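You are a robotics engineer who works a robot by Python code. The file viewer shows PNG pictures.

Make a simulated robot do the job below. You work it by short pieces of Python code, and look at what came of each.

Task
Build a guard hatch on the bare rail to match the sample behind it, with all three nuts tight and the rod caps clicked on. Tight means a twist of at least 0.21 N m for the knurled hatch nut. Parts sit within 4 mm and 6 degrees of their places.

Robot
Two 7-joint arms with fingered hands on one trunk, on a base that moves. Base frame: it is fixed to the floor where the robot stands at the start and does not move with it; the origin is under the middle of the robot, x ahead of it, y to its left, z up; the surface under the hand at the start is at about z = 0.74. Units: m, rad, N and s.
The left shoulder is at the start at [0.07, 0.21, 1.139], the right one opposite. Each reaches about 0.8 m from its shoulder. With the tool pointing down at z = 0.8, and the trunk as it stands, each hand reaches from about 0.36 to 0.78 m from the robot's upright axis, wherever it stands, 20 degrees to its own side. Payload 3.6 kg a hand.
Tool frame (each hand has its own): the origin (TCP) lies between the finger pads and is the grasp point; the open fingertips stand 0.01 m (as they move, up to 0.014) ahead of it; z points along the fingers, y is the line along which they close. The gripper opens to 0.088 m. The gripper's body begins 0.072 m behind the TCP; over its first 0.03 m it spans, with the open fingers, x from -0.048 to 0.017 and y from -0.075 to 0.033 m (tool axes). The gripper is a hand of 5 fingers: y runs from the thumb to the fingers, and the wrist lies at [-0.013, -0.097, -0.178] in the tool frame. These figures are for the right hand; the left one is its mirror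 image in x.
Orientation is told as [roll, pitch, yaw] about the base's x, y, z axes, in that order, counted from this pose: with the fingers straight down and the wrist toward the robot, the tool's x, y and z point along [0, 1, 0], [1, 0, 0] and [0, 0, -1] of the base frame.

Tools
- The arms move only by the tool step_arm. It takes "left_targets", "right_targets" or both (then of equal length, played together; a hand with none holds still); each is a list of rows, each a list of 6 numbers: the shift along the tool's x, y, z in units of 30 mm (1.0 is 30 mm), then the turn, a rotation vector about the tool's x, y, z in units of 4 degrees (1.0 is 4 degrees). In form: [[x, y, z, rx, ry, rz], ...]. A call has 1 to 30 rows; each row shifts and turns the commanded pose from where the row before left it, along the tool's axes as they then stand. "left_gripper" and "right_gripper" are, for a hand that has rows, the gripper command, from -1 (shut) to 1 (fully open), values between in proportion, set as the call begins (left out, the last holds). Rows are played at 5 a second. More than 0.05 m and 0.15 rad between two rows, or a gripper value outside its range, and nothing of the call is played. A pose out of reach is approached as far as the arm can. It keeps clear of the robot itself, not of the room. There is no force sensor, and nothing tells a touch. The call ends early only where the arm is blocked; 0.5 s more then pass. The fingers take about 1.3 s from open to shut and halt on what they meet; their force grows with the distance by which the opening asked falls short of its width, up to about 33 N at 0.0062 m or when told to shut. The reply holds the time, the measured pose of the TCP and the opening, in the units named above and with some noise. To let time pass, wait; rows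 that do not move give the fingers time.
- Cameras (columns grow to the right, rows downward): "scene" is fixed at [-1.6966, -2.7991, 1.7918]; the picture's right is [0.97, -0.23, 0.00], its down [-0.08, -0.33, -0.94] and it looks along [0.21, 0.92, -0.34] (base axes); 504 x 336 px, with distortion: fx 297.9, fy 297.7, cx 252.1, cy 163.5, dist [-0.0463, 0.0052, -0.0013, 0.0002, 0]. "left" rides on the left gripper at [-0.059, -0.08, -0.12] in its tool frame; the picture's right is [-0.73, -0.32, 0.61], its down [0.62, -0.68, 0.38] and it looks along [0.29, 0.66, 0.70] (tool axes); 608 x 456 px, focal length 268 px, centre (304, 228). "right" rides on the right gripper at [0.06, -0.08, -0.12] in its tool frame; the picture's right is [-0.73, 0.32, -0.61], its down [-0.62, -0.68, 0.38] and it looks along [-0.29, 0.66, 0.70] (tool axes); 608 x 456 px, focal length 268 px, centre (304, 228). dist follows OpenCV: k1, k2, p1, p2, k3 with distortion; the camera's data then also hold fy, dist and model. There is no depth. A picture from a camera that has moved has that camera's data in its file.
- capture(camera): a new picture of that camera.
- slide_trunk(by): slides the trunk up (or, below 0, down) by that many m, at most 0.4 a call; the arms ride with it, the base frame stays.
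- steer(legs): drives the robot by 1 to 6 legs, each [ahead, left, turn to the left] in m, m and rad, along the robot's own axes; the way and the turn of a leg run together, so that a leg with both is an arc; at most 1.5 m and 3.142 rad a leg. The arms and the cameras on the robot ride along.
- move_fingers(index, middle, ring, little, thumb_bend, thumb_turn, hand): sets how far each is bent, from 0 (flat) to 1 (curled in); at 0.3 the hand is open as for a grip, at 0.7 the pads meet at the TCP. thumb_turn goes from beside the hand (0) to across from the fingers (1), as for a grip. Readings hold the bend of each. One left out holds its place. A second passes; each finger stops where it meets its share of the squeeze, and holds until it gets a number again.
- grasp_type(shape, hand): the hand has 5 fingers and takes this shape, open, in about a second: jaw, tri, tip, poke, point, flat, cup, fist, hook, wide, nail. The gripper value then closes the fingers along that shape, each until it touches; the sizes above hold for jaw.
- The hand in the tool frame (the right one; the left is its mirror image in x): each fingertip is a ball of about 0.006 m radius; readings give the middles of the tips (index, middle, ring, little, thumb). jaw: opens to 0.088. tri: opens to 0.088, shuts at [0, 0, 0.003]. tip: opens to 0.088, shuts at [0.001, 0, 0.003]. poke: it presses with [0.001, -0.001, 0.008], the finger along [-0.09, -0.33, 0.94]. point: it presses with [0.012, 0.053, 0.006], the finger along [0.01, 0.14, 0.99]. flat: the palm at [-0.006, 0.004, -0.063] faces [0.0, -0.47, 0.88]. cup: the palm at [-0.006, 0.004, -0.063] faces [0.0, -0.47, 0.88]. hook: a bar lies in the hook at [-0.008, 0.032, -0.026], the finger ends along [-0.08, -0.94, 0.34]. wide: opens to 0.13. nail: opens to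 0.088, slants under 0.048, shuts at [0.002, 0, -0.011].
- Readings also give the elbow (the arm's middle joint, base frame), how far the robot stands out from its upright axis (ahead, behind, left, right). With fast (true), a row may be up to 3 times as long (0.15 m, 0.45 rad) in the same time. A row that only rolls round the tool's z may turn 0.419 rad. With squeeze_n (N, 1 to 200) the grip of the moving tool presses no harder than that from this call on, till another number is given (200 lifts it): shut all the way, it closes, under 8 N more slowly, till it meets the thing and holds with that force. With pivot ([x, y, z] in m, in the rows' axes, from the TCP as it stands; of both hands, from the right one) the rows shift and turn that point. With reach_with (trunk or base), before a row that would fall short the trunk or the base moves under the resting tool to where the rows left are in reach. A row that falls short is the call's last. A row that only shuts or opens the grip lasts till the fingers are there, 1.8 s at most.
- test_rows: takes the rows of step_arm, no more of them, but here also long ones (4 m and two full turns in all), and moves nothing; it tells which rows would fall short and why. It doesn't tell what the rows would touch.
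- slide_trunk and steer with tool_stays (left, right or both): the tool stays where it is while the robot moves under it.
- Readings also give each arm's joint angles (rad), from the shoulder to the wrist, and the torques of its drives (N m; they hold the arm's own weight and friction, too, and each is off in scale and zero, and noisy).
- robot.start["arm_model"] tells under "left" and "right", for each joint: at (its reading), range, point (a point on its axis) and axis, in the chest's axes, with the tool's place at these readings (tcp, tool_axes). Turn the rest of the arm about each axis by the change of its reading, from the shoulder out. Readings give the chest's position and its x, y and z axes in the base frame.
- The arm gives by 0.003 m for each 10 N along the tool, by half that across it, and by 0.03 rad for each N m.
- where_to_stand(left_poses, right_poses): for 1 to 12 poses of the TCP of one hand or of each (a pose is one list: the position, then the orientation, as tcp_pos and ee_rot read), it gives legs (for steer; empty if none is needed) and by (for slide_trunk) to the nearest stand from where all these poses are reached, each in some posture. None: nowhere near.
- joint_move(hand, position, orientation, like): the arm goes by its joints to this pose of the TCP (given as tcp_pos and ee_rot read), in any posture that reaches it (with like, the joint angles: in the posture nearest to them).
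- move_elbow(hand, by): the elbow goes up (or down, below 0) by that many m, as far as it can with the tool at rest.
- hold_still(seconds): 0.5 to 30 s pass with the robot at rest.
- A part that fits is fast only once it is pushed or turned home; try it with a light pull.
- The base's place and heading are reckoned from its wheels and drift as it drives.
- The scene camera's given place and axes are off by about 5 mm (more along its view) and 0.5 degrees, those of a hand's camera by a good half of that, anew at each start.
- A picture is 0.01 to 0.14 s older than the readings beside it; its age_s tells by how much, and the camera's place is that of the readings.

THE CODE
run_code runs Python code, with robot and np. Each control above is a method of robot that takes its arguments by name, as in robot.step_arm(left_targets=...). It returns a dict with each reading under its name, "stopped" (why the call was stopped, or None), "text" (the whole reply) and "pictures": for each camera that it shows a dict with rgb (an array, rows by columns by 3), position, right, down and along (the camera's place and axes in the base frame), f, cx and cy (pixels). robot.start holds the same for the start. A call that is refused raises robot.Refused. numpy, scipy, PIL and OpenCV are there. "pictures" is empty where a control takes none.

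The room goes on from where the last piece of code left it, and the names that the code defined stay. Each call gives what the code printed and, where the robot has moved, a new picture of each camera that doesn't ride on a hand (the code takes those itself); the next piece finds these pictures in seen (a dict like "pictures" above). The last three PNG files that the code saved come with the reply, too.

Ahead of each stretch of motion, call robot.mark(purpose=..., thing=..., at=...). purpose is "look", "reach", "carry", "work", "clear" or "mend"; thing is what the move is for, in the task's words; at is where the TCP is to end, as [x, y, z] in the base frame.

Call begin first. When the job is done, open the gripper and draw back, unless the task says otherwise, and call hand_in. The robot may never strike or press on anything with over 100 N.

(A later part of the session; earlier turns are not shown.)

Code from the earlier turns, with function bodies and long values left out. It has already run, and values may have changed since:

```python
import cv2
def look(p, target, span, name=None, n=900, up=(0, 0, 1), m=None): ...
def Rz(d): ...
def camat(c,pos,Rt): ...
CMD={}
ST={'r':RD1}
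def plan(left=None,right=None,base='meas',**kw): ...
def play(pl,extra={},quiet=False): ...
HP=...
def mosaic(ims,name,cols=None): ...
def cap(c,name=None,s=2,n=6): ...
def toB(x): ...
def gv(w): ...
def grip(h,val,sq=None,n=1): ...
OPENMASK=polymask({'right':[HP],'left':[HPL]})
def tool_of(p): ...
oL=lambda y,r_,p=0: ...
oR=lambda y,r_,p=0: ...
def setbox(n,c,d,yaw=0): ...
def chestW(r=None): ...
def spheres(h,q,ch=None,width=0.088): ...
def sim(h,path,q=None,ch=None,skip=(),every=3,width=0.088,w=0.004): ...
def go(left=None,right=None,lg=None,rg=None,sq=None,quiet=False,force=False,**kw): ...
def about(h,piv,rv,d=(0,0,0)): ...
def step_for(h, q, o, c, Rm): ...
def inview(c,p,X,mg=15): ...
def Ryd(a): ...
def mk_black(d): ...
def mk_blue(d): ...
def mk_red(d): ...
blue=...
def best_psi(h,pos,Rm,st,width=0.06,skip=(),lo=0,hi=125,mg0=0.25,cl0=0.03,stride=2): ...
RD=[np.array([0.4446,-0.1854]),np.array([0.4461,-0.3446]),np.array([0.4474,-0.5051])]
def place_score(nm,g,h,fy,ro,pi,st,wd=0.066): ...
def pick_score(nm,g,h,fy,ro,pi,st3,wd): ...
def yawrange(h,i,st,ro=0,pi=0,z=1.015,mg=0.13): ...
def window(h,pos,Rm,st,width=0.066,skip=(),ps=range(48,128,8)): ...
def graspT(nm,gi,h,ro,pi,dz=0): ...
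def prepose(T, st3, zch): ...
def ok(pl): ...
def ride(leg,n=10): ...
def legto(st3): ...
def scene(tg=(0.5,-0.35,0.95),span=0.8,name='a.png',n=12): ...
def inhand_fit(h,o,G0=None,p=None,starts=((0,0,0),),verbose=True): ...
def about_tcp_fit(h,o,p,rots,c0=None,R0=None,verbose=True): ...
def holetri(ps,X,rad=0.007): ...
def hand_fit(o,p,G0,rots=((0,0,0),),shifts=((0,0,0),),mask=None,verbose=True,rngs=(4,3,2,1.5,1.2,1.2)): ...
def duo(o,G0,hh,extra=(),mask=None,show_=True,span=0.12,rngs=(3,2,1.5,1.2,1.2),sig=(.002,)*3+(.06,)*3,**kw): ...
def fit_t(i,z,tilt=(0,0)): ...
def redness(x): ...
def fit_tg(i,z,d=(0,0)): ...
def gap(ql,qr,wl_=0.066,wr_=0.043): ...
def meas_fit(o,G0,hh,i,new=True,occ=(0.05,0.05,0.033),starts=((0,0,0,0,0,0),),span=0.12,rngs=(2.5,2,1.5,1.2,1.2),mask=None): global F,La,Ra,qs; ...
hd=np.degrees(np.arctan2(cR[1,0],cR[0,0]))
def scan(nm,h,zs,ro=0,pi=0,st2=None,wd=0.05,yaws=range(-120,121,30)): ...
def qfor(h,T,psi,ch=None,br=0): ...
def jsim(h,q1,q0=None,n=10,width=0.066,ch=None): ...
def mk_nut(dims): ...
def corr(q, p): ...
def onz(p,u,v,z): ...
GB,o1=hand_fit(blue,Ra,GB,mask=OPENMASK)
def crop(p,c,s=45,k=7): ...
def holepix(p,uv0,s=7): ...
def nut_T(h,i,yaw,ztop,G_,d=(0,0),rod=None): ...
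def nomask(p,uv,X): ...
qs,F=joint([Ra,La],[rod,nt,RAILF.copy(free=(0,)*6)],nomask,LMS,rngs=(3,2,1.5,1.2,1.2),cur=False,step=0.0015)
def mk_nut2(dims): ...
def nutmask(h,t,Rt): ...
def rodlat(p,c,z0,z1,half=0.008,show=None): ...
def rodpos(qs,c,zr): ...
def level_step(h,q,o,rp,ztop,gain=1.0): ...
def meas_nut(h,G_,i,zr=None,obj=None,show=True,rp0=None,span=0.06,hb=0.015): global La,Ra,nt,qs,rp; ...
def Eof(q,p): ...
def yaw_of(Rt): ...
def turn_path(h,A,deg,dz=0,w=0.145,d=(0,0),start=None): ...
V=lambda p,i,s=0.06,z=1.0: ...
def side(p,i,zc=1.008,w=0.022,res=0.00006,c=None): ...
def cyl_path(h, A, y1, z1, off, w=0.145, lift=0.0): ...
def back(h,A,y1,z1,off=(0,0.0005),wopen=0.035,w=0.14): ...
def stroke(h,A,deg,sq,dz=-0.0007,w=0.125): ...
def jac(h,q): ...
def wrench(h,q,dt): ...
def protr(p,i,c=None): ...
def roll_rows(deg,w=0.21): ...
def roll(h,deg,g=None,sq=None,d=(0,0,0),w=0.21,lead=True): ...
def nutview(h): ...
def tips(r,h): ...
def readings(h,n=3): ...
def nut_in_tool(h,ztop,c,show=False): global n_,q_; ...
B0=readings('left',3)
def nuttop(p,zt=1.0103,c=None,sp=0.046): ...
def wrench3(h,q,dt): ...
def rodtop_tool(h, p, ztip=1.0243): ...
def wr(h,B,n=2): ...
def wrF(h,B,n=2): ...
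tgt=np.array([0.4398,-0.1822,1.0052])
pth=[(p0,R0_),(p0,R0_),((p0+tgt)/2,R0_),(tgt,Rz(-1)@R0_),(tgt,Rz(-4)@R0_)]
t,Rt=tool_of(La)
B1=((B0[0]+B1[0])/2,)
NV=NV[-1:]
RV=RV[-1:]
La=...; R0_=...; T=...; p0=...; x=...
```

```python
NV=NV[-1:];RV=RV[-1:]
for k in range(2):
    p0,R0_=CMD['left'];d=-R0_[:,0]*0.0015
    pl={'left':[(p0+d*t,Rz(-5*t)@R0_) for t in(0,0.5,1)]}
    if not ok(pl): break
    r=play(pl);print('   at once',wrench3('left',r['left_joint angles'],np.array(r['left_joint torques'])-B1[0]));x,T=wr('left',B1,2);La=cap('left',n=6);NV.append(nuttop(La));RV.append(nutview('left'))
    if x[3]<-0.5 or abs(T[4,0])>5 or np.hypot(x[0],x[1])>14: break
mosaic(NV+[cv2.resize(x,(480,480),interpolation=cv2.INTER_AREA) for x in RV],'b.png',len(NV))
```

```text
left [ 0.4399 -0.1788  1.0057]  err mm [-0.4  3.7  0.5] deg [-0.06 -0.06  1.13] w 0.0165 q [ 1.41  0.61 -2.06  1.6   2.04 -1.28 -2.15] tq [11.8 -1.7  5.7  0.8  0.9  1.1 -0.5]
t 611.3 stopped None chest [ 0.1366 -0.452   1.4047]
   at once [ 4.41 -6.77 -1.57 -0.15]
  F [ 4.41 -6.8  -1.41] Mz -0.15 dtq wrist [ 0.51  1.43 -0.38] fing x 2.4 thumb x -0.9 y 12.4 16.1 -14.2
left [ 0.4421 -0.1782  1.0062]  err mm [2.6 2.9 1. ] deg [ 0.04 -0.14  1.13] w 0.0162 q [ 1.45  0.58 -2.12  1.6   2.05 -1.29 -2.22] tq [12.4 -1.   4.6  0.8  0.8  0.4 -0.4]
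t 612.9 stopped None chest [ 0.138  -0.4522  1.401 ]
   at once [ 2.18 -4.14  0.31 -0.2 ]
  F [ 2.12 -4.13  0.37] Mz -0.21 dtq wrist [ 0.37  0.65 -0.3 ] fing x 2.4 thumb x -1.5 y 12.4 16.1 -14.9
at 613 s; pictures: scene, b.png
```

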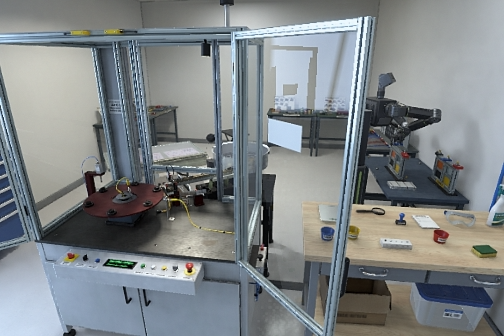

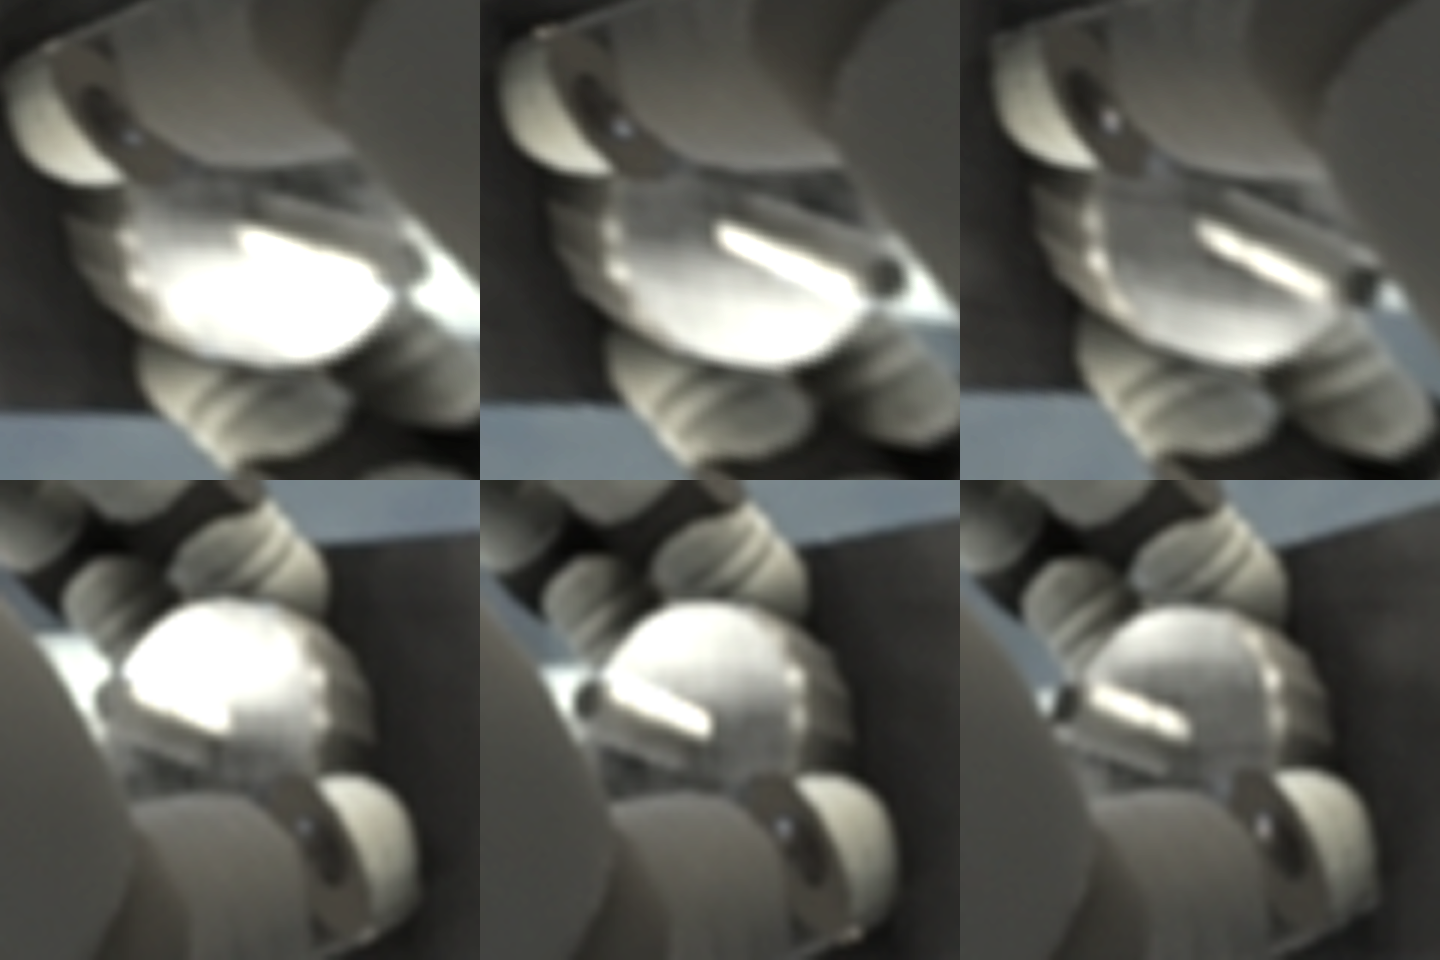

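```python
NV=NV[-1:];RV=RV[-1:]
for k in range(2):
    p0,R0_=CMD['left'];d=-R0_[:,0]*0.001
    pl={'left':[(p0+d*t,Rz(-5*t)@R0_) for t in(0,0.5,1)]}
    if not ok(pl): break
    r=play(pl);print('   at once',wrench3('left',r['left_joint angles'],np.array(r['left_joint torques'])-B1[0]));x,T=wr('left',B1,2);La=cap('left',n=6);NV.append(nuttop(La));RV.append(nutview('left'))
    if x[3]<-0.5 or abs(T[4,0])>5 or np.hypot(x[0],x[1])>14: break
mosaic(NV+[cv2.resize(x,(480,480),interpolation=cv2.INTER_AREA) for x in RV],'b.png',len(NV))
```

```text
left [ 0.4399 -0.1721  1.0045]  err mm [ 0.7  8.2 -0.7] deg [ 0.33 -0.23  0.44] w 0.0142 q [ 1.46  0.56 -2.13  1.6   2.02 -1.33 -2.27] tq [11.1 -4.6  7.2  3.6  2.6  2.5 -0.5]
t 614.4 stopped None chest [ 0.138  -0.4495  1.4016]
   at once [  4.34 -17.24  -2.44   0.13]
  F [  6.6  -16.36  -2.35] Mz 0.2 dtq wrist [ 1.91  3.11 -0.39] fing x -0.7 thumb x -1.8 y 1.7 14.7 -6.4
at 615 s; pictures: scene, b.png
```

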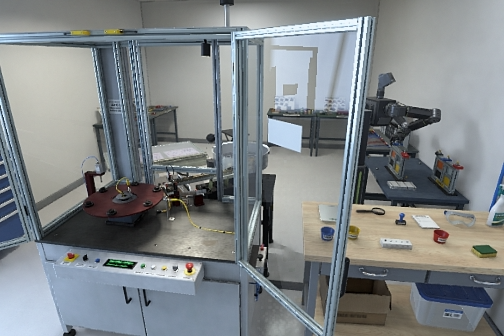

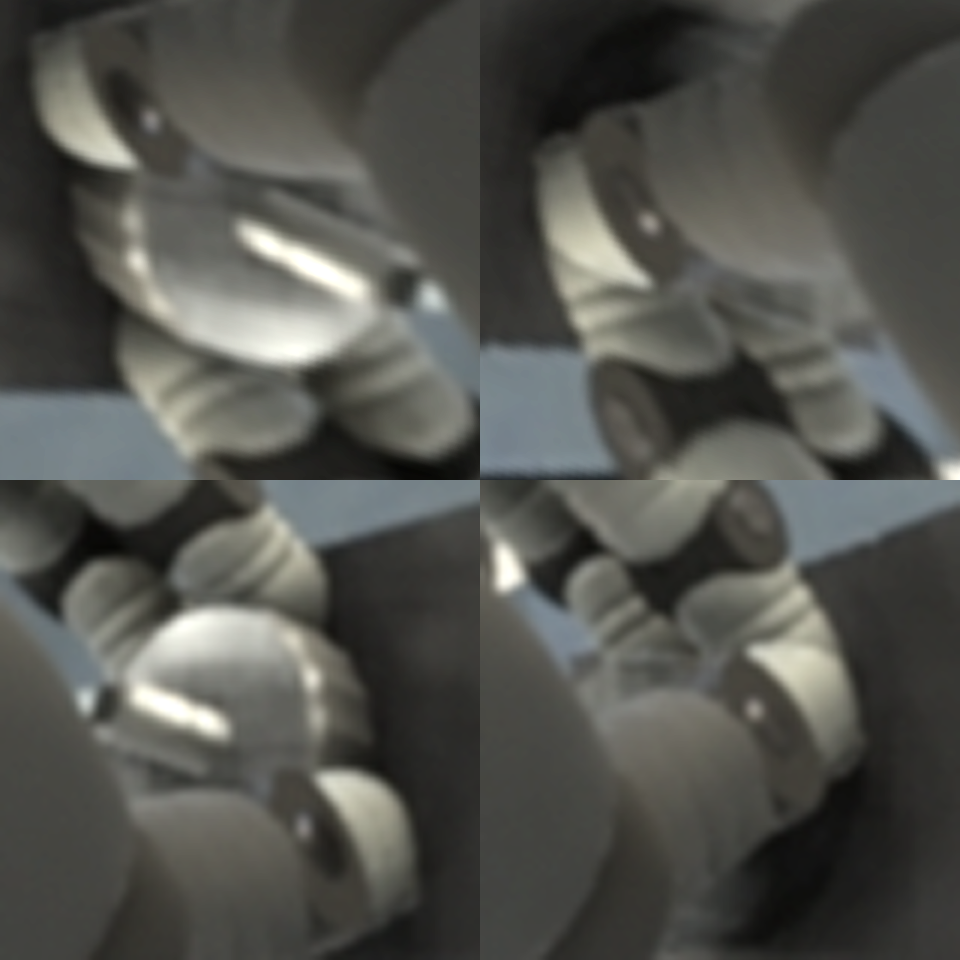

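```python
robot.mark(purpose='clear',thing='knurled nut',at=toB(CMD['left'][0]+[0,0,0.04]))
r=grip('left',gv(0.044))
Ra=cap('right',n=8);La=cap('left',n=8)
mosaic([look(Ra,np.r_[RD[0],1.0],0.12,n=700,up=(1e-3,0,1))['rgb'],look(La,np.r_[RD[0],1.0],0.12,n=700,up=(1e-3,0,1))['rgb']],'b.png')
```

```text
left [ 0.4409 -0.1812  1.0068]  err mm [ 1.7 -0.9  1.6] deg [ 0.05 -0.4   0.37] w 0.0442 q [ 1.46  0.55 -2.12  1.6   2.02 -1.32 -2.27] tq [11.8  0.8  3.7 -0.4  0.4 -0.6 -0.1]
t 617.2 stopped None chest [ 0.1368 -0.453   1.4021]
[[-0.0078, 0.0274, 0.0043], [0.0083, 0.0273, 0.0021], [0.0214, -0.0057, -0.0468], [0.03, -0.0072, -0.0518], [0.0006, -0.0289, 0.0015]] [0.5, 0.5, 0.95, 0.96, 0.5, 1.0]
at 617 s; pictures: scene, b.png
```

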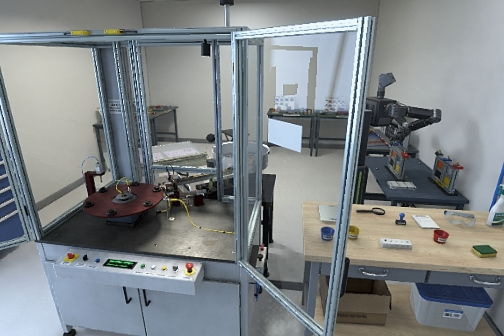

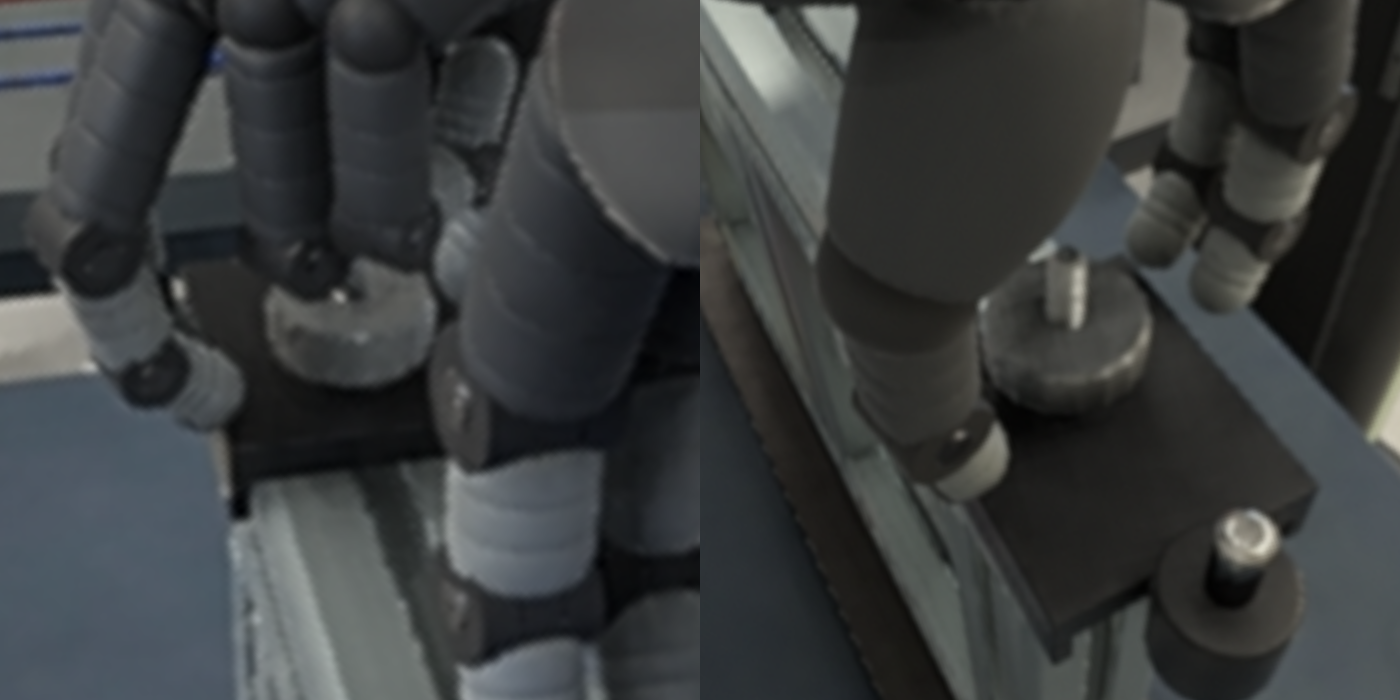

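```python
setbox('nut1',(0.444,-0.185,1.003),(0.028,0.028,0.016))
st=tuple(chestW()[0])+(hd,)
def obs_search(h,tgt,qo,cands,wo=0.05,wd=0.044,extra=None,azs=None,top=8):
    oo=oL if h=='left' else oR;out=[]
    for pos,y,ro,pi in cands:
        Rm=oo(y,ro,pi);p=camat(h,pos,Rm)
        if not all(inview(h,p,np.array(tgt)+d) for d in([0,0,0.02],[0,0,-0.03],[0,0,0])): continue
        d=np.array(tgt)-p['position'];az=np.degrees(np.arctan2(d[1],d[0]));el=np.degrees(np.arcsin(-d[2]/np.linalg.norm(d)))
        if azs and not azs[0]<=az<=azs[1]: continue
        b=best_psi(h,pos,Rm,st,wd,stride=4,lo=60,hi=110)
        if b[0]<0.9: continue
        q=qfor(h,(pos,Rm),b[1])[0];g=min((gap(q,x,wd,wo) if h=='left' else gap(x,q,wo,wd))[0] for x in qo)
        if g<0.04: continue
        if extra is not None:
            X,rr,_=spheres(h,q,width=wd)
            if (np.linalg.norm(X[:,None]-extra[None],axis=2)-rr[:,None]).min()<0.025: continue
        out.append((round(np.linalg.norm(d)*(1+max(0,el-30)/60),3),tuple(np.round(pos,3)),y,ro,pi,'az %.0f el %.0f'%(az,el),b[:3],g))
    for o in sorted(out)[:top]: print(o)
qr_=[np.array(ST['r']['right_joint angles']),qfor('right',(CMD['right'][0]-[0,0,0.05],CMD['right'][1]),108)[0]]
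ex=np.array([[u,v,z] for u in(0.387,0.42,0.47) for v in(-0.366,-0.345,-0.322) for z in(0.99,1.02,1.045)])
c=[(np.array([u,v,z]),y,0,pi) for u in(0.34,0.37,0.39) for v in(-0.22,-0.25,-0.28) for z in(0.98,1.02,1.06) for y in(-90,-70,-50,-30) for pi in(0,15)]
obs_search('left',np.r_[RD[1],1.02],qr_,c,extra=ex)
```

```text
(np.float64(0.244), (np.float64(0.39), np.float64(-0.22), np.float64(1.02)), -50, 0, 0, 'az -44 el 29', (0.9, 64, 0.23), 0.055)
(np.float64(0.257), (np.float64(0.39), np.float64(-0.22), np.float64(1.02)), -70, 0, 0, 'az -52 el 28', (1.0, 80, 0.33), 0.055)
(np.float64(0.259), (np.float64(0.39), np.float64(-0.22), np.float64(1.02)), -50, 0, 15, 'az -45 el 22', (1.1, 64, 0.29), 0.059)
(np.float64(0.263), (np.float64(0.34), np.float64(-0.22), np.float64(0.98)), -50, 0, 0, 'az -36 el 18', (0.91, 64, 0.23), 0.089)
(np.float64(0.268), (np.float64(0.34), np.float64(-0.22), np.float64(0.98)), -30, 0, 15, 'az -29 el 12', (0.93, 64, 0.23), 0.091)
(np.float64(0.273), (np.float64(0.37), np.float64(-0.22), np.float64(1.02)), -50, 0, 15, 'az -42 el 20', (1.0, 64, 0.25), 0.069)
(np.float64(0.284), (np.float64(0.34), np.float64(-0.22), np.float64(0.98)), -50, 0, 15, 'az -37 el 11', (1.29, 96, 0.32), 0.091)
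(np.float64(0.302), (np.float64(0.39), np.float64(-0.22), np.float64(1.06)), -70, 0, 0, 'az -52 el 35', (0.94, 96, 0.24), 0.056)
at 617 s; pictures: none, as the robot has not moved
```

```python
p0,R0_=CMD['left'];TO=(np.array([0.372,-0.225,1.015]),oL(-68,0,5))
window('left',TO[0],TO[1],st,0.044)
wl=[(p0+[0,0,0.025],R0_,0.012),(p0+[-0.003,-0.002,0.045],oL(-145,0,0)),(np.array([0.40,-0.21,1.055]),oL(-100,0,0)),TO]
pl=plan(wl,None,base='cmd',v=0.025,w=0.14,smooth=0.008);qq=sim('left',pl['left'],width=0.044,every=3);print(gap(qq,qr_[0],0.044,0.045))
if ok(pl):
    r=play(pl)
    Ra=cap('right',n=8);La=cap('left',n=8)
    GB,bl=meas_fit(blue,GB,'right',1,new=False,occ=(0.05,0.045,0.03),starts=[(0,0,0,0,0,0),(1.5,0,0,0,0,0),(0,1.5,0,0,0,0),(0,0,-1.5,0,0,0)],span=(0.13,0.11),mask=OPENMASK)
```

```text
48:0.12/38f 56:0.24/38f 64:0.30/38f 72:0.30/38f 80:0.30/38f 88:0.30/38f 96:0.30/38f 104:0.30/38f 112:0.30/38f 120:0.13/38f
0 [ 0.439 -0.18   1.005] q [ 1.44  0.55 -2.11  1.59  2.01 -1.33 -2.27] err 0.000 elbow [ 0.35 -0.01  1.35] (-0.002, 'nut1', 'thumb')
3 [ 0.439 -0.18   1.031] q [ 1.49  0.58 -2.09  1.65  2.03 -1.37 -2.24] err 0.000 elbow [ 0.34 -0.    1.36] (0.013, 'rod1', 'thumb')
6 [ 0.431 -0.186  1.051] q [ 1.48  0.74 -2.02  1.76  2.08 -1.24 -1.93] err 0.000 elbow [0.31 0.03 1.37] (0.023, 'rod1', 'thumb')
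9 [ 0.412 -0.2    1.053] q [ 1.41  0.9  -1.93  1.93  2.   -1.03 -1.56] err 0.000 elbow [0.26 0.05 1.36] (0.027, 'rod1', 'thumb')
12 [ 0.394 -0.213  1.046] q [ 1.29  1.06 -1.88  2.1   1.8  -0.78 -1.16] err 0.000 elbow [0.21 0.07 1.34] (0.042, 'nut1', 'thumb')
15 [ 0.374 -0.224  1.018] q [ 1.09  1.17 -1.85  2.2   1.42 -0.49 -0.69] err 0.000 elbow [0.17 0.07 1.33] (0.039, 'hatch', 'fing')
16 [ 0.372 -0.225  1.015] q [ 1.04  1.18 -1.82  2.21  1.35 -0.47 -0.62] err 0.000 elbow [0.16 0.07 1.32] (0.038, 'hatch', 'fing')
worst [((-0.002, 'thumb', 0), 'nut1'), ((0.001, 'thumb', 0), 'f_black'), ((0.011, 'thumb', 0), 'hatch'), ((0.011, 'thumb', 0), 'rod1')]
(0.063, 'fing', 'fing')
left [ 0.3743 -0.2252  1.0171]  err mm [ 2.3 -0.2  2.1] deg [-0.08 -0.15  0.12] w 0.0442 q [ 1.33  1.13 -2.16  2.22  1.34 -0.33 -0.54] tq [ 6.6  3.2  2.9  1.9  0.2  0.6 -0.1]
t 621.0 stopped None chest [ 0.1356 -0.4542  1.4024]
[55, 55, 55, 40] blue [ 0.4478 -0.3418  1.0432] rpy [ 0.09 -2.6  -0.88] dims [24.8 22.3] tcp in part [-0.0081  0.0014  0.0011]
  hole(bottom) du 2.0 dv 2.8 z 1.0364 rod [ 0.4461 -0.3446] rail [ 0.4461 -0.3444  0.9687] rpy [0.   0.   0.52]
at 621 s; pictures: scene, b.png
```

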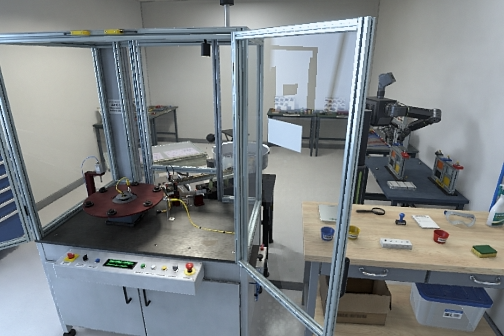

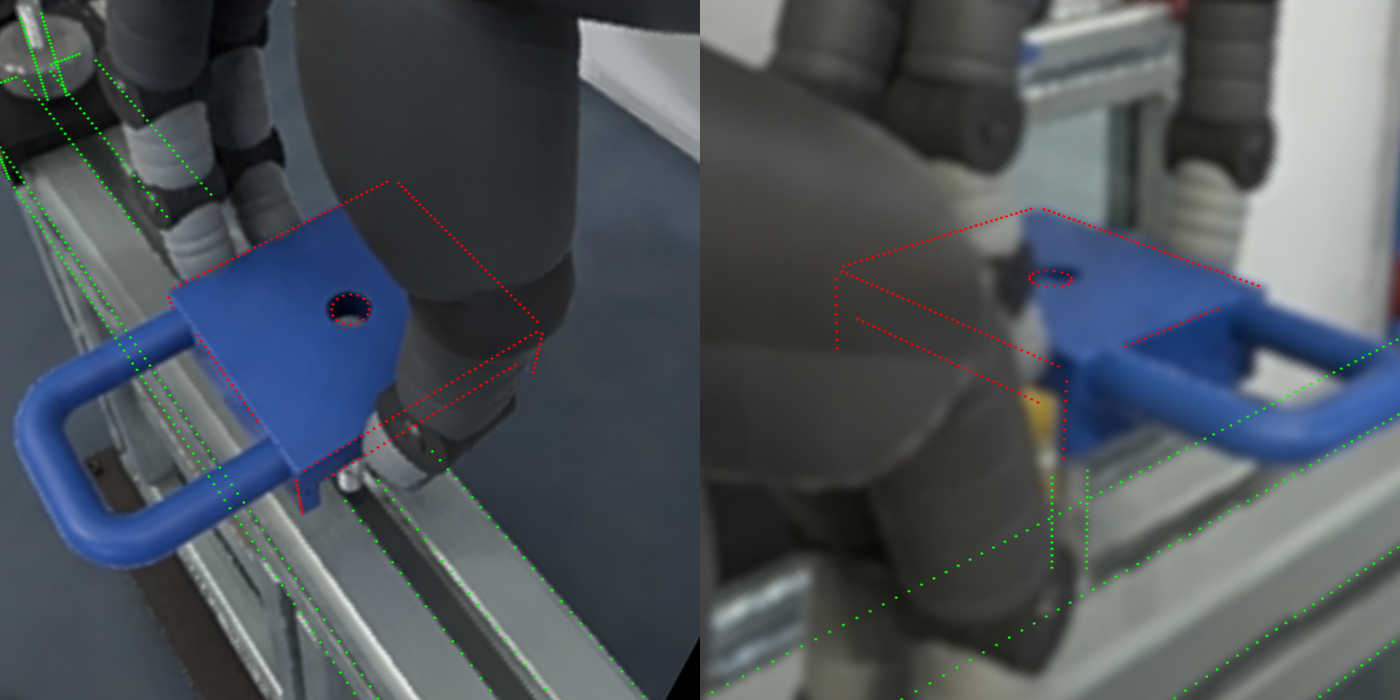

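```python
tg=step_for('right',qs[0],bl,bl.c+[-0.0011,-0.0016,1.0355-bl.c[2]],Rz(0.6));print(tg[0]-CMD['right'][0])
robot.mark(purpose='carry',thing='blue pull',at=toB(tg[0]-[0,0,0.04]))
r=go(left=[(np.array([0.368,-0.232,1.015]),oL(-57,0,5))],right=[tg],base='cmd',v=0.004,w=0.06)
LH=[(0,0),(330,0),(345,150),(335,200),(330,260),(300,340),(200,456),(0,456)]
Ra=cap('right',n=8);La=cap('left','l.png',n=8)
BM=lambda p,uv,X: OPENMASK(p,uv,X) if p['cam']=='right' else np.array([cv2.pointPolygonTest(HP.astype(np.float32),(608-float(a),float(b)),True)>-3 for a,b in uv])
GB,bl=meas_fit(blue,GB,'right',1,new=False,occ=(0.05,0.045,0.03),starts=[(0,0,0,0,0,0),(-1,-1.5,1.5,0,0,0),(1,1.5,-1.5,0,0,0)],span=(0.13,0.11),mask=BM)
```

```text
[-0.0011 -0.0018 -0.0074]
left [ 0.3694 -0.2326  1.0167]  err mm [ 1.4 -0.6  1.7] deg [ 0.04 -0.41  0.5 ] w 0.0442 q [ 1.07  1.2  -1.93  2.3   0.8  -0.39  0.02] tq [ 5.6  4.7  2.9  2.5  0.1  0.7 -0.1]
right [ 0.4396 -0.3429  1.0388]  err mm [ 2.8  2.6 -0.3] deg [ 0.04 -0.11 -0.43] w 0.0367 q [ 1.56  0.5  -2.28  2.14  0.51 -0.4   1.03] tq [11.5 -0.   5.4  1.6 -0.2  0.1  0.2]
t 622.5 stopped None chest [ 0.1355 -0.4541  1.4024]
[64, 64, 62] blue [ 0.4473 -0.3437  1.0359] rpy [-0.49 -0.89  0.69] dims [24.8 22.3] tcp in part [-0.0081  0.0015  0.0009]
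  hole(bottom) du 1.5 dv 1.2 z 1.0291 rod [ 0.4459 -0.345 ] rail [ 0.4465 -0.3446  0.9687] rpy [0.  0.  0.6]
at 623 s; pictures: scene, l.png, b.png
```

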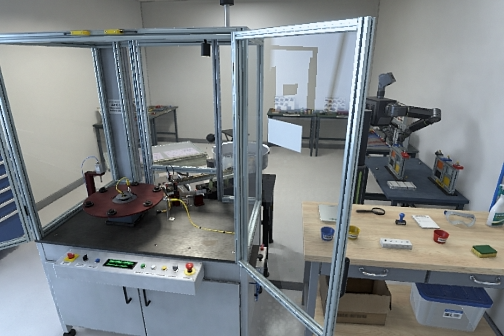

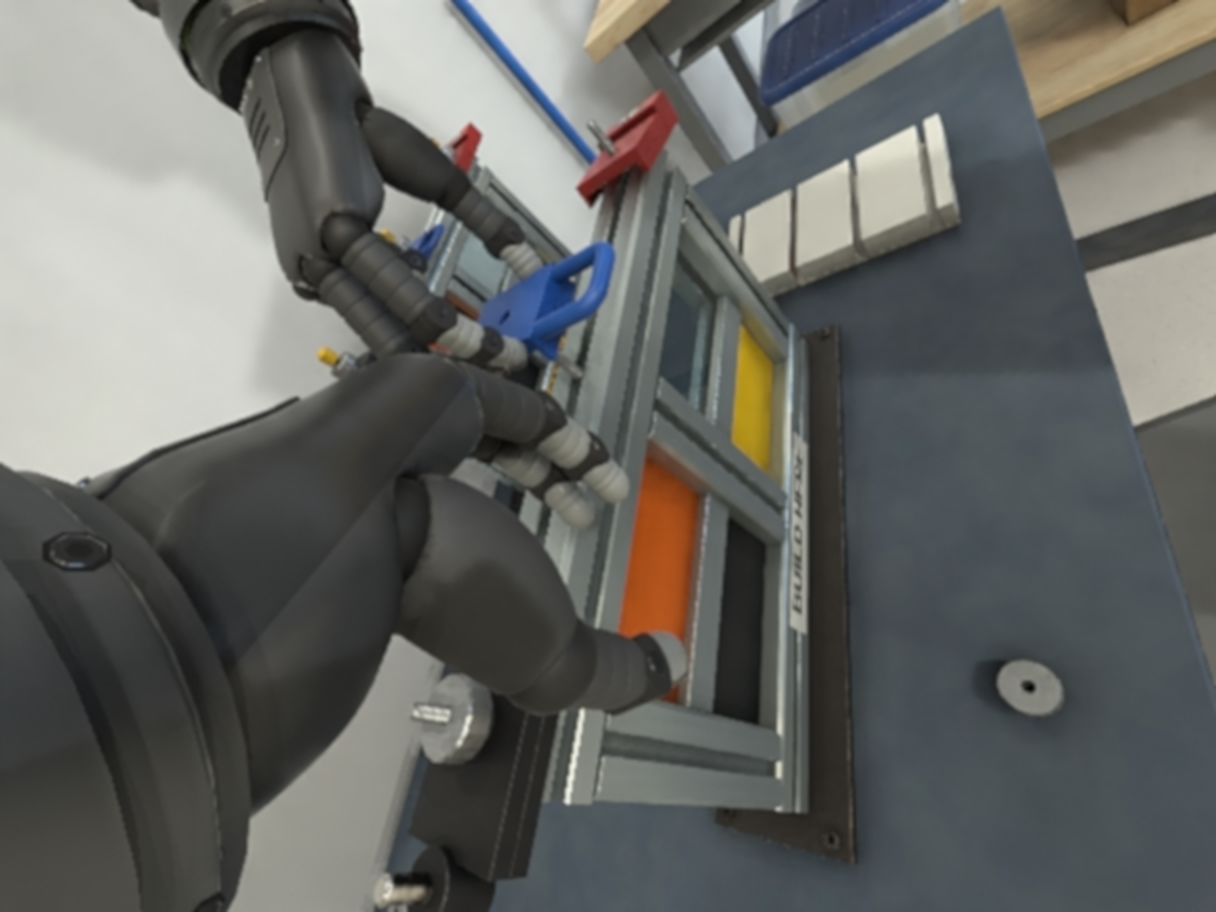

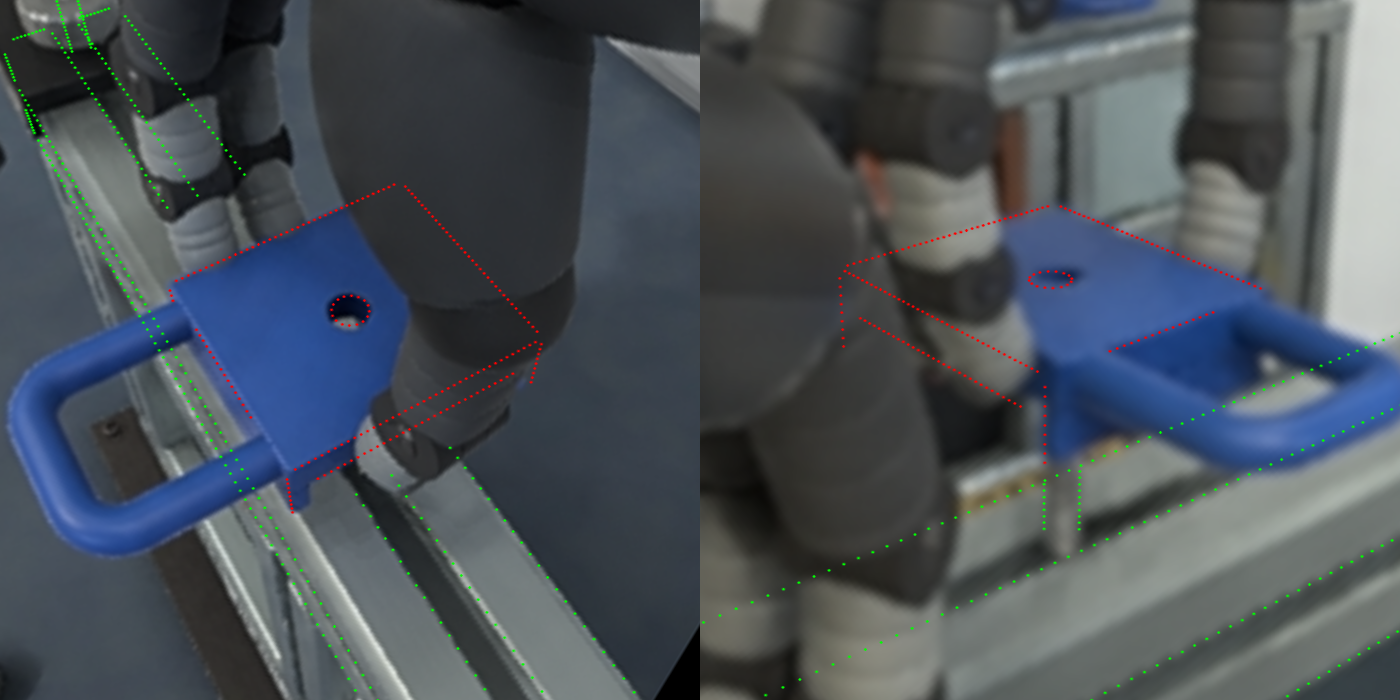

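```python
p0,R0_=CMD['right']
r=go(right=[(p0+[-0.0003,0.0002,-0.009],R0_)],base='cmd',v=0.003)
GB,bl=meas_fit(blue,GB,'right',1,occ=(0.05,0.045,0.03),starts=[(0,0,0,0,0,0),(0,0,2,0,5,0),(0,0,3,0,10,0)],span=(0.13,0.11),mask=BM)
```

```text
right [ 0.4384 -0.343   1.0293]  err mm [ 2.   2.2 -0.8] deg [ 0.06 -0.11 -0.47] w 0.0372 q [ 1.53  0.5  -2.28  2.12  0.49 -0.4   1.03] tq [11.1  0.9  5.5  1.5 -0.3  0.2  0.2]
t 623.9 stopped None chest [ 0.1355 -0.4542  1.4024]
[60, 53, 32] blue [ 0.4467 -0.3436  1.0274] rpy [-0.8  -0.91  1.13] dims [24.8 22.3] tcp in part [-0.0081  0.002   0.0001]
  hole(bottom) du 0.8 dv 1.0 z 1.0206 rod [ 0.446  -0.3447] rail [ 0.4464 -0.3447  0.9687] rpy [0.   0.   0.61]
at 624 s; pictures: scene, b.png
```

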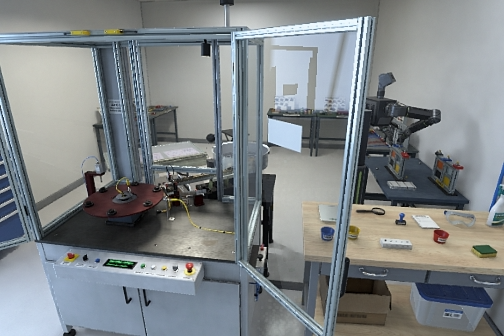

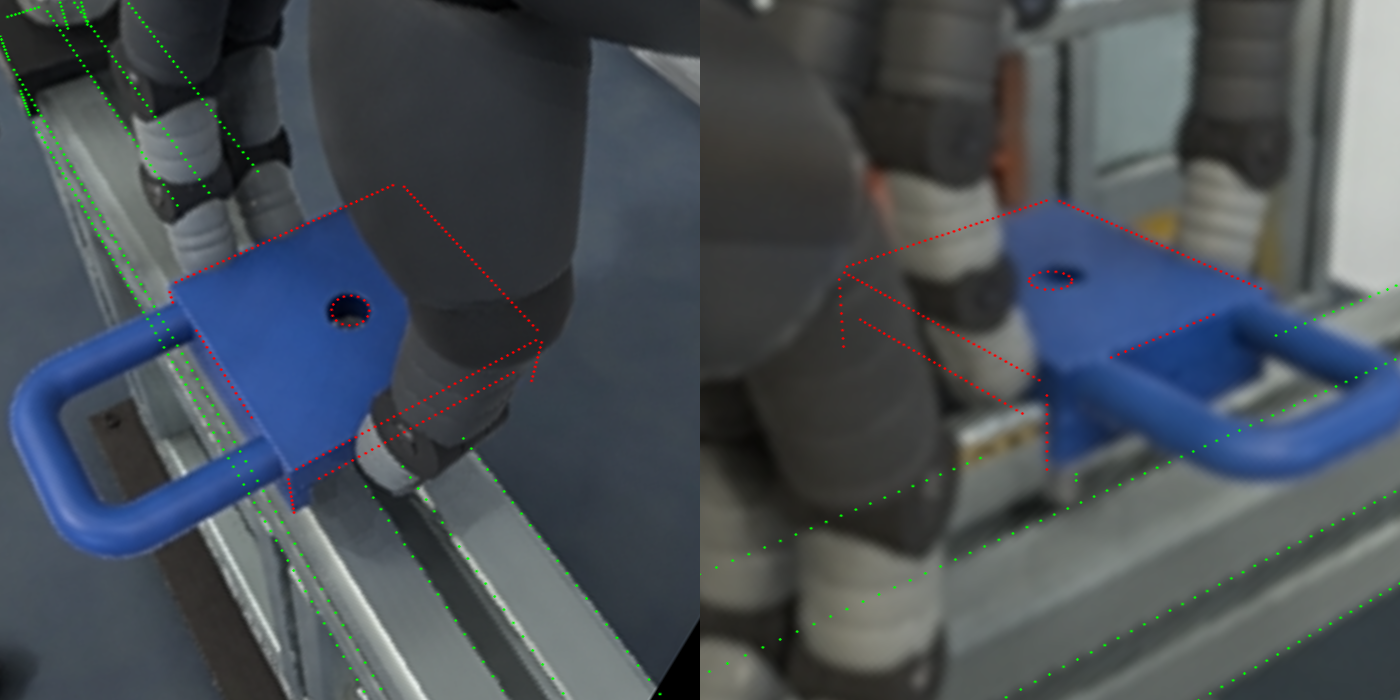

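```python
p0,R0_=CMD['right']
r=go(right=[(p0+[0,0,-0.021],Rz(-0.3)@R0_)],base='cmd',v=0.005)
GB,bl=meas_fit(blue,GB,'right',1,occ=(0.05,0.045,0.03),starts=[(0,0,0,0,0,0),(0,0,1,0,4,0),(0,0,1,0,-4,0)],span=(0.13,0.11),mask=BM)
```

```text
right [ 0.4387 -0.343   1.0087]  err mm [ 2.2  2.2 -0.4] deg [ 0.04 -0.08 -0.17] w 0.0372 q [ 1.46  0.49 -2.27  2.07  0.45 -0.39  1.01] tq [10.7  0.5  5.6  1.6 -0.3  0.1  0.2]
t 625.4 stopped None chest [ 0.1355 -0.4542  1.4024]
[58, 58, 58] blue [ 0.4467 -0.3443  1.0062] rpy [-0.94 -0.71  1.66] dims [24.8 22.3] tcp in part [-0.0081  0.002   0.0001]
  hole(bottom) du 0.7 dv 0.2 z 0.9994 rod [ 0.4461 -0.3446] rail [ 0.4463 -0.3446  0.9687] rpy [0.   0.   0.61]
at 625 s; pictures: scene, b.png
```

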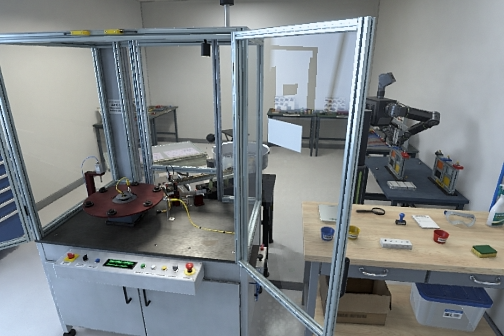

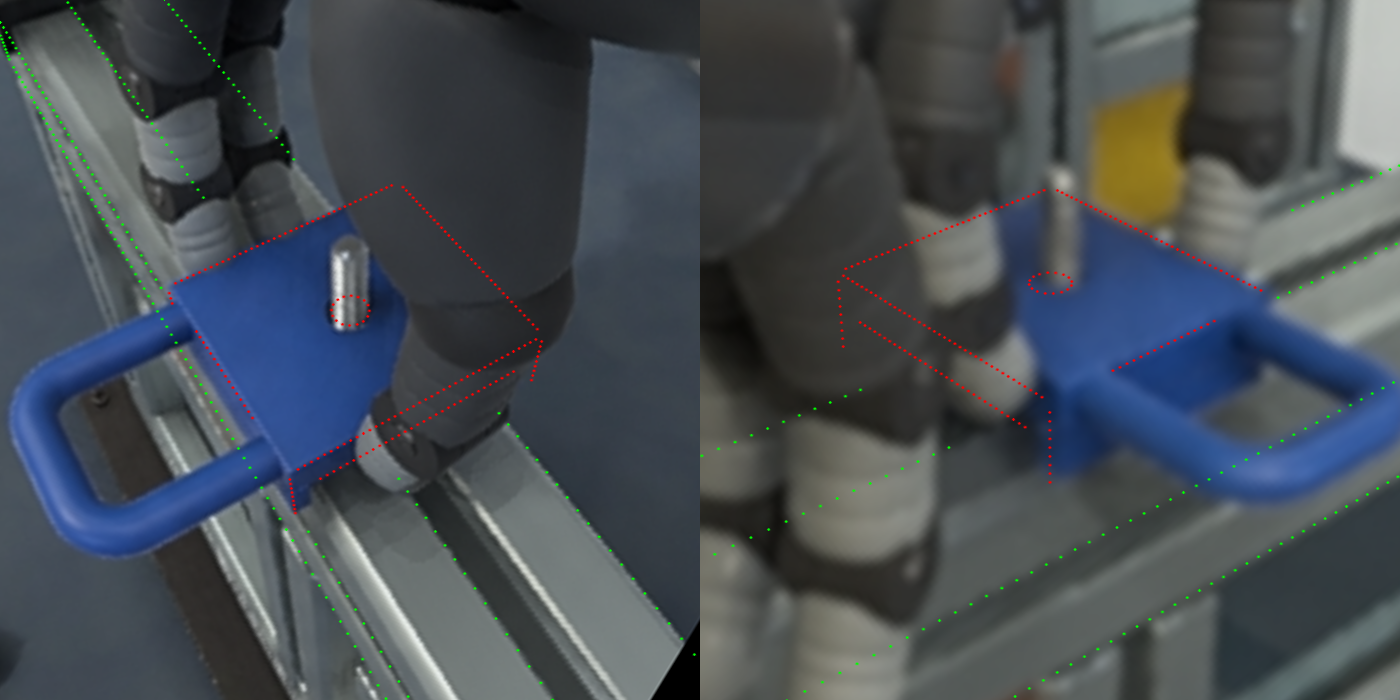

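```python
p0,R0_=CMD['right']
tg=about('right',np.r_[RD[1],1.0],(0,0,-0.8),(0,0,-0.0095))
r=go(right=[tg],base='cmd',v=0.004)
GB,bl=meas_fit(blue,GB,'right',1,occ=(0.05,0.045,0.03),starts=[(0,0,0,0,0,0),(0,0,1,0,4,0),(0,0,1,0,-4,0)],span=(0.13,0.11),mask=BM)
```

```text
right [ 0.4382 -0.3439  0.9998]  err mm [1.7 1.2 0.2] deg [-0.04 -0.04 -0.24] w 0.0372 q [ 1.42  0.5  -2.26  2.05  0.43 -0.4   1.02] tq [10.6  1.1  5.3  1.7 -0.2  0.2  0.2]
t 626.4 stopped None chest [ 0.1355 -0.4542  1.4024]
[60, 60, 60] blue [ 0.4463 -0.3441  0.997 ] rpy [-0.   -0.46  1.02] dims [24.8 22.3] tcp in part [-0.0083  0.0012  0.0014]
  hole(bottom) du 0.2 dv 0.7 z 0.9902 rod [ 0.4461 -0.3448] rail [ 0.4463 -0.3445  0.9687] rpy [0.   0.   0.62]
at 626 s; pictures: scene, b.png
```

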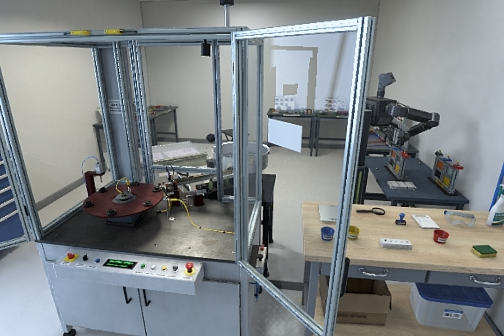

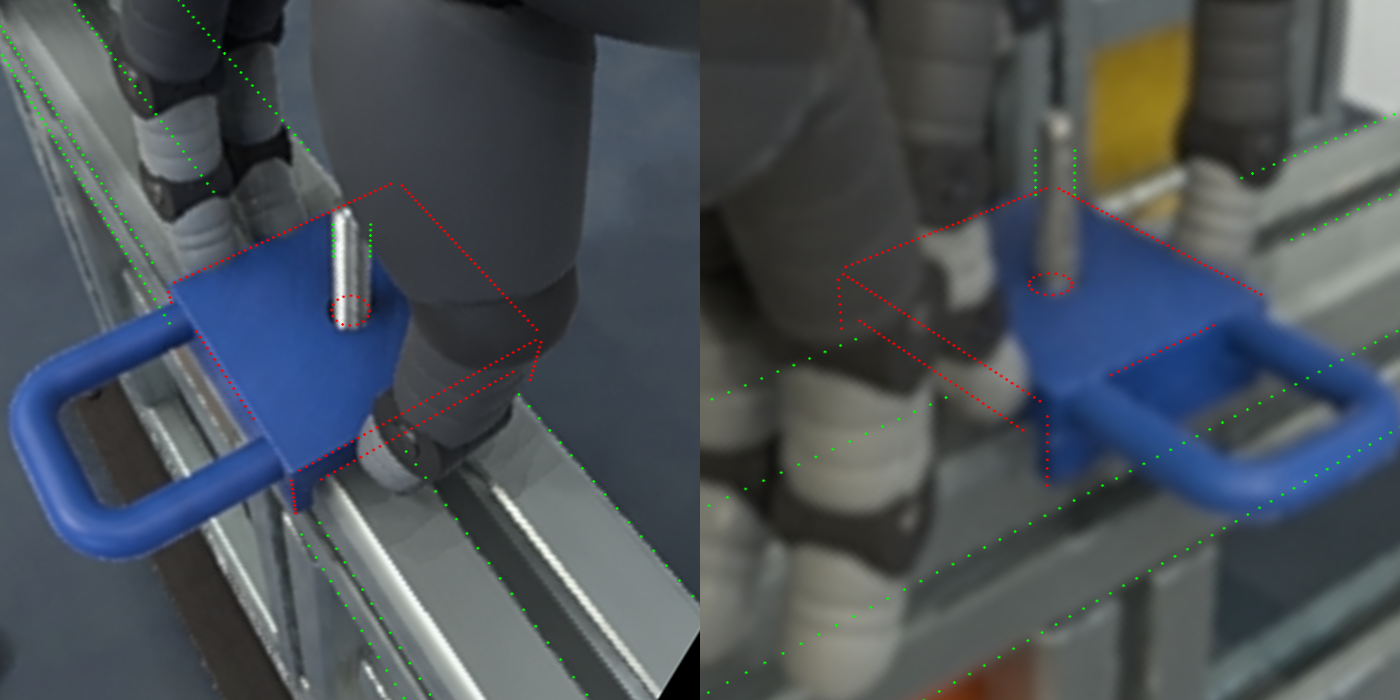

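```python
setbox('f_blue',(0.429,-0.3446,0.989),(0.086,0.046,0.018))
for y in(0,-15,-30,-60,-90,-120,-150,-165,-175): print(y,end=' ');window('left',np.r_[RD[2],1.01],oL(y,0,0),st,0.034,skip=('rod3','hatch','f_red'),ps=range(64,128,8))
ql_=[qfor('left',(np.r_[RD[2],z],oL(y,0,0)),100)[0] for y,z in((-15,1.045),(-15,1.01),(-60,1.01),(-100,1.01),(-150,1.01))]
c=[(np.array([u,v,z]),y,0,pi) for u in(0.42,0.47,0.52,0.57) for v in(-0.62,-0.65,-0.68) for z in(1.0,1.04) for y in(60,80,100,120,140) for pi in(0,15)]
obs_search('right',np.r_[RD[2],1.02],ql_,c,wo=0.04,wd=0.058,azs=(60,130))
```

```text
0 64:-0.25/117k 72:-0.22/118k 80:-0.18/118k 88:-0.13/118k 96:-0.07/118k 104:-0.01/118k 112:0.02/118k 120:-0.06/118k
-15 64:-0.07/121k 72:-0.04/121k 80:-0.01/121k 88:0.04/121k 96:0.09/121k 104:0.14/121k 112:0.10/121k 120:0.03/121k
-30 64:0.12/118t 72:0.15/118t 80:0.19/118t 88:0.23/118t 96:0.27/118t 104:0.25/118t 112:0.18/118t 120:0.11/118t
-60 64:0.43/110t 72:0.49/110t 80:0.53/110t 88:0.49/110t 96:0.44/110t 104:0.38/110t 112:0.32/110t 120:0.24/110t
-90 64:0.47/107t 72:0.55/107t 80:0.53/107t 88:0.50/107t 96:0.45/107t 104:0.40/107t 112:0.35/107t 120:0.27/107t
-120 64:0.26/104c 72:0.36/104c 80:0.42/104c 88:0.39/104c 96:0.36/104c 104:0.32/104c 112:0.27/104c 120:0.21/104c
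-150 64:-0.04/116c 72:0.04/116c 80:0.12/116c 88:0.20/116c 96:0.20/116c 104:0.16/116c 112:0.12/116c 120:0.07/116c
-165 64:-0.19/124t 72:-0.11/124t 80:-0.04/124t 88:0.04/124t 96:0.11/124t 104:0.08/124t 112:0.04/124t 120:-0.01/124t
-175 64:-0.28/125f 72:-0.21/125f 80:-0.13/125f 88:-0.06/125f 96:0.00/125f 104:0.02/125f 112:-0.02/125f 120:-0.06/126f
(np.float64(0.194), (np.float64(0.52), np.float64(-0.62), np.float64(1.0)), 60, 0, 0, 'az 83 el 33', (1.26, 96, 0.32), 0.069)
(np.float64(0.197), (np.float64(0.52), np.float64(-0.62), np.float64(1.0)), 60, 0, 15, 'az 80 el 23', (1.5, 64, 0.4), 0.075)
(np.float64(0.208), (np.float64(0.52), np.float64(-0.62), np.float64(1.0)), 80, 0, 0, 'az 90 el 29', (1.5, 80, 0.42), 0.066)
(np.float64(0.22), (np.float64(0.47), np.float64(-0.65), np.float64(1.0)), 60, 0, 0, 'az 70 el 27', (0.93, 64, 0.23), 0.072)
(np.float64(0.224), (np.float64(0.52), np.float64(-0.65), np.float64(1.0)), 60, 0, 15, 'az 81 el 20', (1.5, 64, 0.44), 0.099)
(np.float64(0.224), (np.float64(0.52), np.float64(-0.62), np.float64(1.0)), 80, 0, 15, 'az 89 el 20', (1.5, 80, 0.52), 0.068)
(np.float64(0.224), (np.float64(0.57), np.float64(-0.62), np.float64(1.04)), 60, 0, 15, 'az 95 el 33', (1.5, 64, 0.42), 0.1)
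(np.float64(0.225), (np.float64(0.52), np.float64(-0.62), np.float64(1.04)), 60, 0, 15, 'az 80 el 33', (1.13, 80, 0.28), 0.065)
at 626 s; pictures: none, as the robot has not moved
```

```python
p0,R0_=CMD['right'];TR=(np.array([0.52,-0.628,1.01]),oR(72,0,8));TnC=(np.array([0.3047,-0.2477,0.7545]),oL(-60,0,0))
window('right',TR[0],TR[1],st,0.058);window('left',TnC[0],TnC[1],st,0.042);window('left',TnC[0]+[0,0,0.1],TnC[1],st,0.042)
wr_=[(p0+[0,0,0.03],R0_,0.012),(p0+[0.005,-0.003,0.055],R0_,0.02),(np.array([0.51,-0.48,1.075]),oR(85,0,0)),(np.array([0.525,-0.61,1.05]),oR(75,0,6)),TR]
wl=[(np.array([0.33,-0.243,0.93]),oL(-60,0,2)),(TnC[0]+[0,0,0.035],TnC[1])]
pl=plan(wl,wr_,base='cmd',v=0.035,w=0.13,smooth=0.01);print(len(pl['left']))
sim('left',pl['left'],width=0.044,every=4);sim('right',pl['right'],width=0.058,every=3);good=ok(pl)
if good:
    robot.mark(purpose='clear',thing='blue pull',at=toB(p0+[0,0,0.05]))
    r=grip('right',gv(0.058))
    Ra=cap('right');La=cap('left')
    mosaic([look(Ra,np.r_[RD[1],0.99],0.13,n=700,up=(1e-3,0,1))['rgb'],look(La,np.r_[RD[1],0.99],0.11,n=700,up=(1e-3,0,1))['rgb']],'b.png')
```

```text
48:0.12/56f 56:0.24/56f 64:0.36/56f 72:0.41/56f 80:0.41/56f 88:0.40/56f 96:0.36/56f 104:0.31/56f 112:0.25/56f 120:0.11/56f
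48:0.73/67f 56:0.82/67f 64:0.90/67f 72:0.99/66f 80:1.08/66f 88:1.10/66f 96:1.06/66f 104:0.88/66f 112:0.69/66f 120:0.51/66f
48:0.54/70k 56:0.63/70k 64:0.63/70k 72:0.63/70k 80:0.63/70k 88:0.63/70k 96:0.63/70k 104:0.63/70k 112:0.60/70k 120:0.39/69k
16
0 [ 0.368 -0.232  1.015] q [ 1.06  1.19 -1.92  2.29  0.85 -0.4  -0.02] err 0.000 elbow [0.16 0.07 1.33] (0.039, 'hatch', 'fing')
4 [ 0.345 -0.239  0.963] q [ 0.82  1.14 -1.81  2.19  0.71 -0.39 -0.03] err 0.000 elbow [0.15 0.06 1.29] (0.045, 'f_black', 'kn')
8 [ 0.324 -0.244  0.897] q [ 0.62  1.04 -1.75  2.01  0.59 -0.32 -0.04] err 0.000 elbow [0.15 0.04 1.25] (0.052, 'hatch', 'kn')
12 [ 0.312 -0.246  0.828] q [ 0.49  0.91 -1.73  1.76  0.54 -0.21 -0.06] err 0.000 elbow [0.16 0.01 1.21] (0.064, 'hatch', 'kn')
15 [ 0.305 -0.248  0.79 ] q [ 0.45  0.82 -1.74  1.59  0.53 -0.14 -0.08] err 0.000 elbow [ 0.16 -0.    1.19] (0.071, 'hatch', 'kn')
worst [((0.037, 'fing', 1), 'hatch'), ((0.044, 'kn', 5), 'f_black'), ((0.05, 'kn', 4), 'nut1'), ((0.056, 'fing', 2), 'f_blue')]
0 [ 0.436 -0.345  1.   ] q [ 1.41  0.51 -2.25  2.05  0.46 -0.39  0.97] err 0.000 elbow [ 0.56 -0.67  1.34] (0.002, 'f_blue', 'fing')
3 [ 0.437 -0.345  1.026] q [ 1.44  0.56 -2.2   2.12  0.59 -0.44  0.86] err 0.000 elbow [ 0.56 -0.68  1.35] (0.021, 'rod2', 'fing')
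6 [ 0.463 -0.389  1.061] q [ 1.55  0.75 -2.21  2.24  0.74 -0.46  0.68] err 0.000 elbow [ 0.55 -0.73  1.38] (0.033, 'rod2', 'fing')
9 [ 0.508 -0.479  1.074] q [ 1.67  1.1  -2.3   2.31  0.96 -0.44  0.27] err 0.000 elbow [ 0.5  -0.83  1.4 ] (0.067, 'rod3', 'thumb')
12 [ 0.521 -0.578  1.056] q [ 1.55  1.52 -2.25  2.26  1.4  -0.34 -0.44] err 0.000 elbow [ 0.39 -0.91  1.38] (0.068, 'f_red', 'fing')
15 [ 0.52  -0.628  1.01 ] q [ 1.25  1.57 -2.15  2.1   2.21 -0.14 -1.33] err 0.000 elbow [ 0.38 -0.91  1.38] (0.055, 'f_red', 'fing')
worst [((0.002, 'fing', 0), 'f_blue'), ((0.004, 'thumb', 0), 'hatch'), ((0.02, 'fing', 0), 'rod2'), ((0.055, 'fing', 15), 'f_red')]
right [ 0.438  -0.3439  0.9996]  err mm [1.5 1.2 0. ] deg [-0.04 -0.05 -0.24] w 0.0577 q [ 1.42  0.5  -2.26  2.05  0.43 -0.4   1.02] tq [11.   1.   5.3  1.8 -0.2  0.1  0.3]
t 628.1 stopped None chest [ 0.1353 -0.4542  1.4024]
[[0.007, 0.0351, 0.0038], [-0.0074, 0.0351, 0.0028], [-0.0214, -0.0057, -0.0466], [-0.0301, -0.0076, -0.0535], [0.0001, -0.0361, 0.0015]] [0.43, 0.44, 0.96, 0.97, 0.44, 0.99]
at 628 s; pictures: scene, b.png
```

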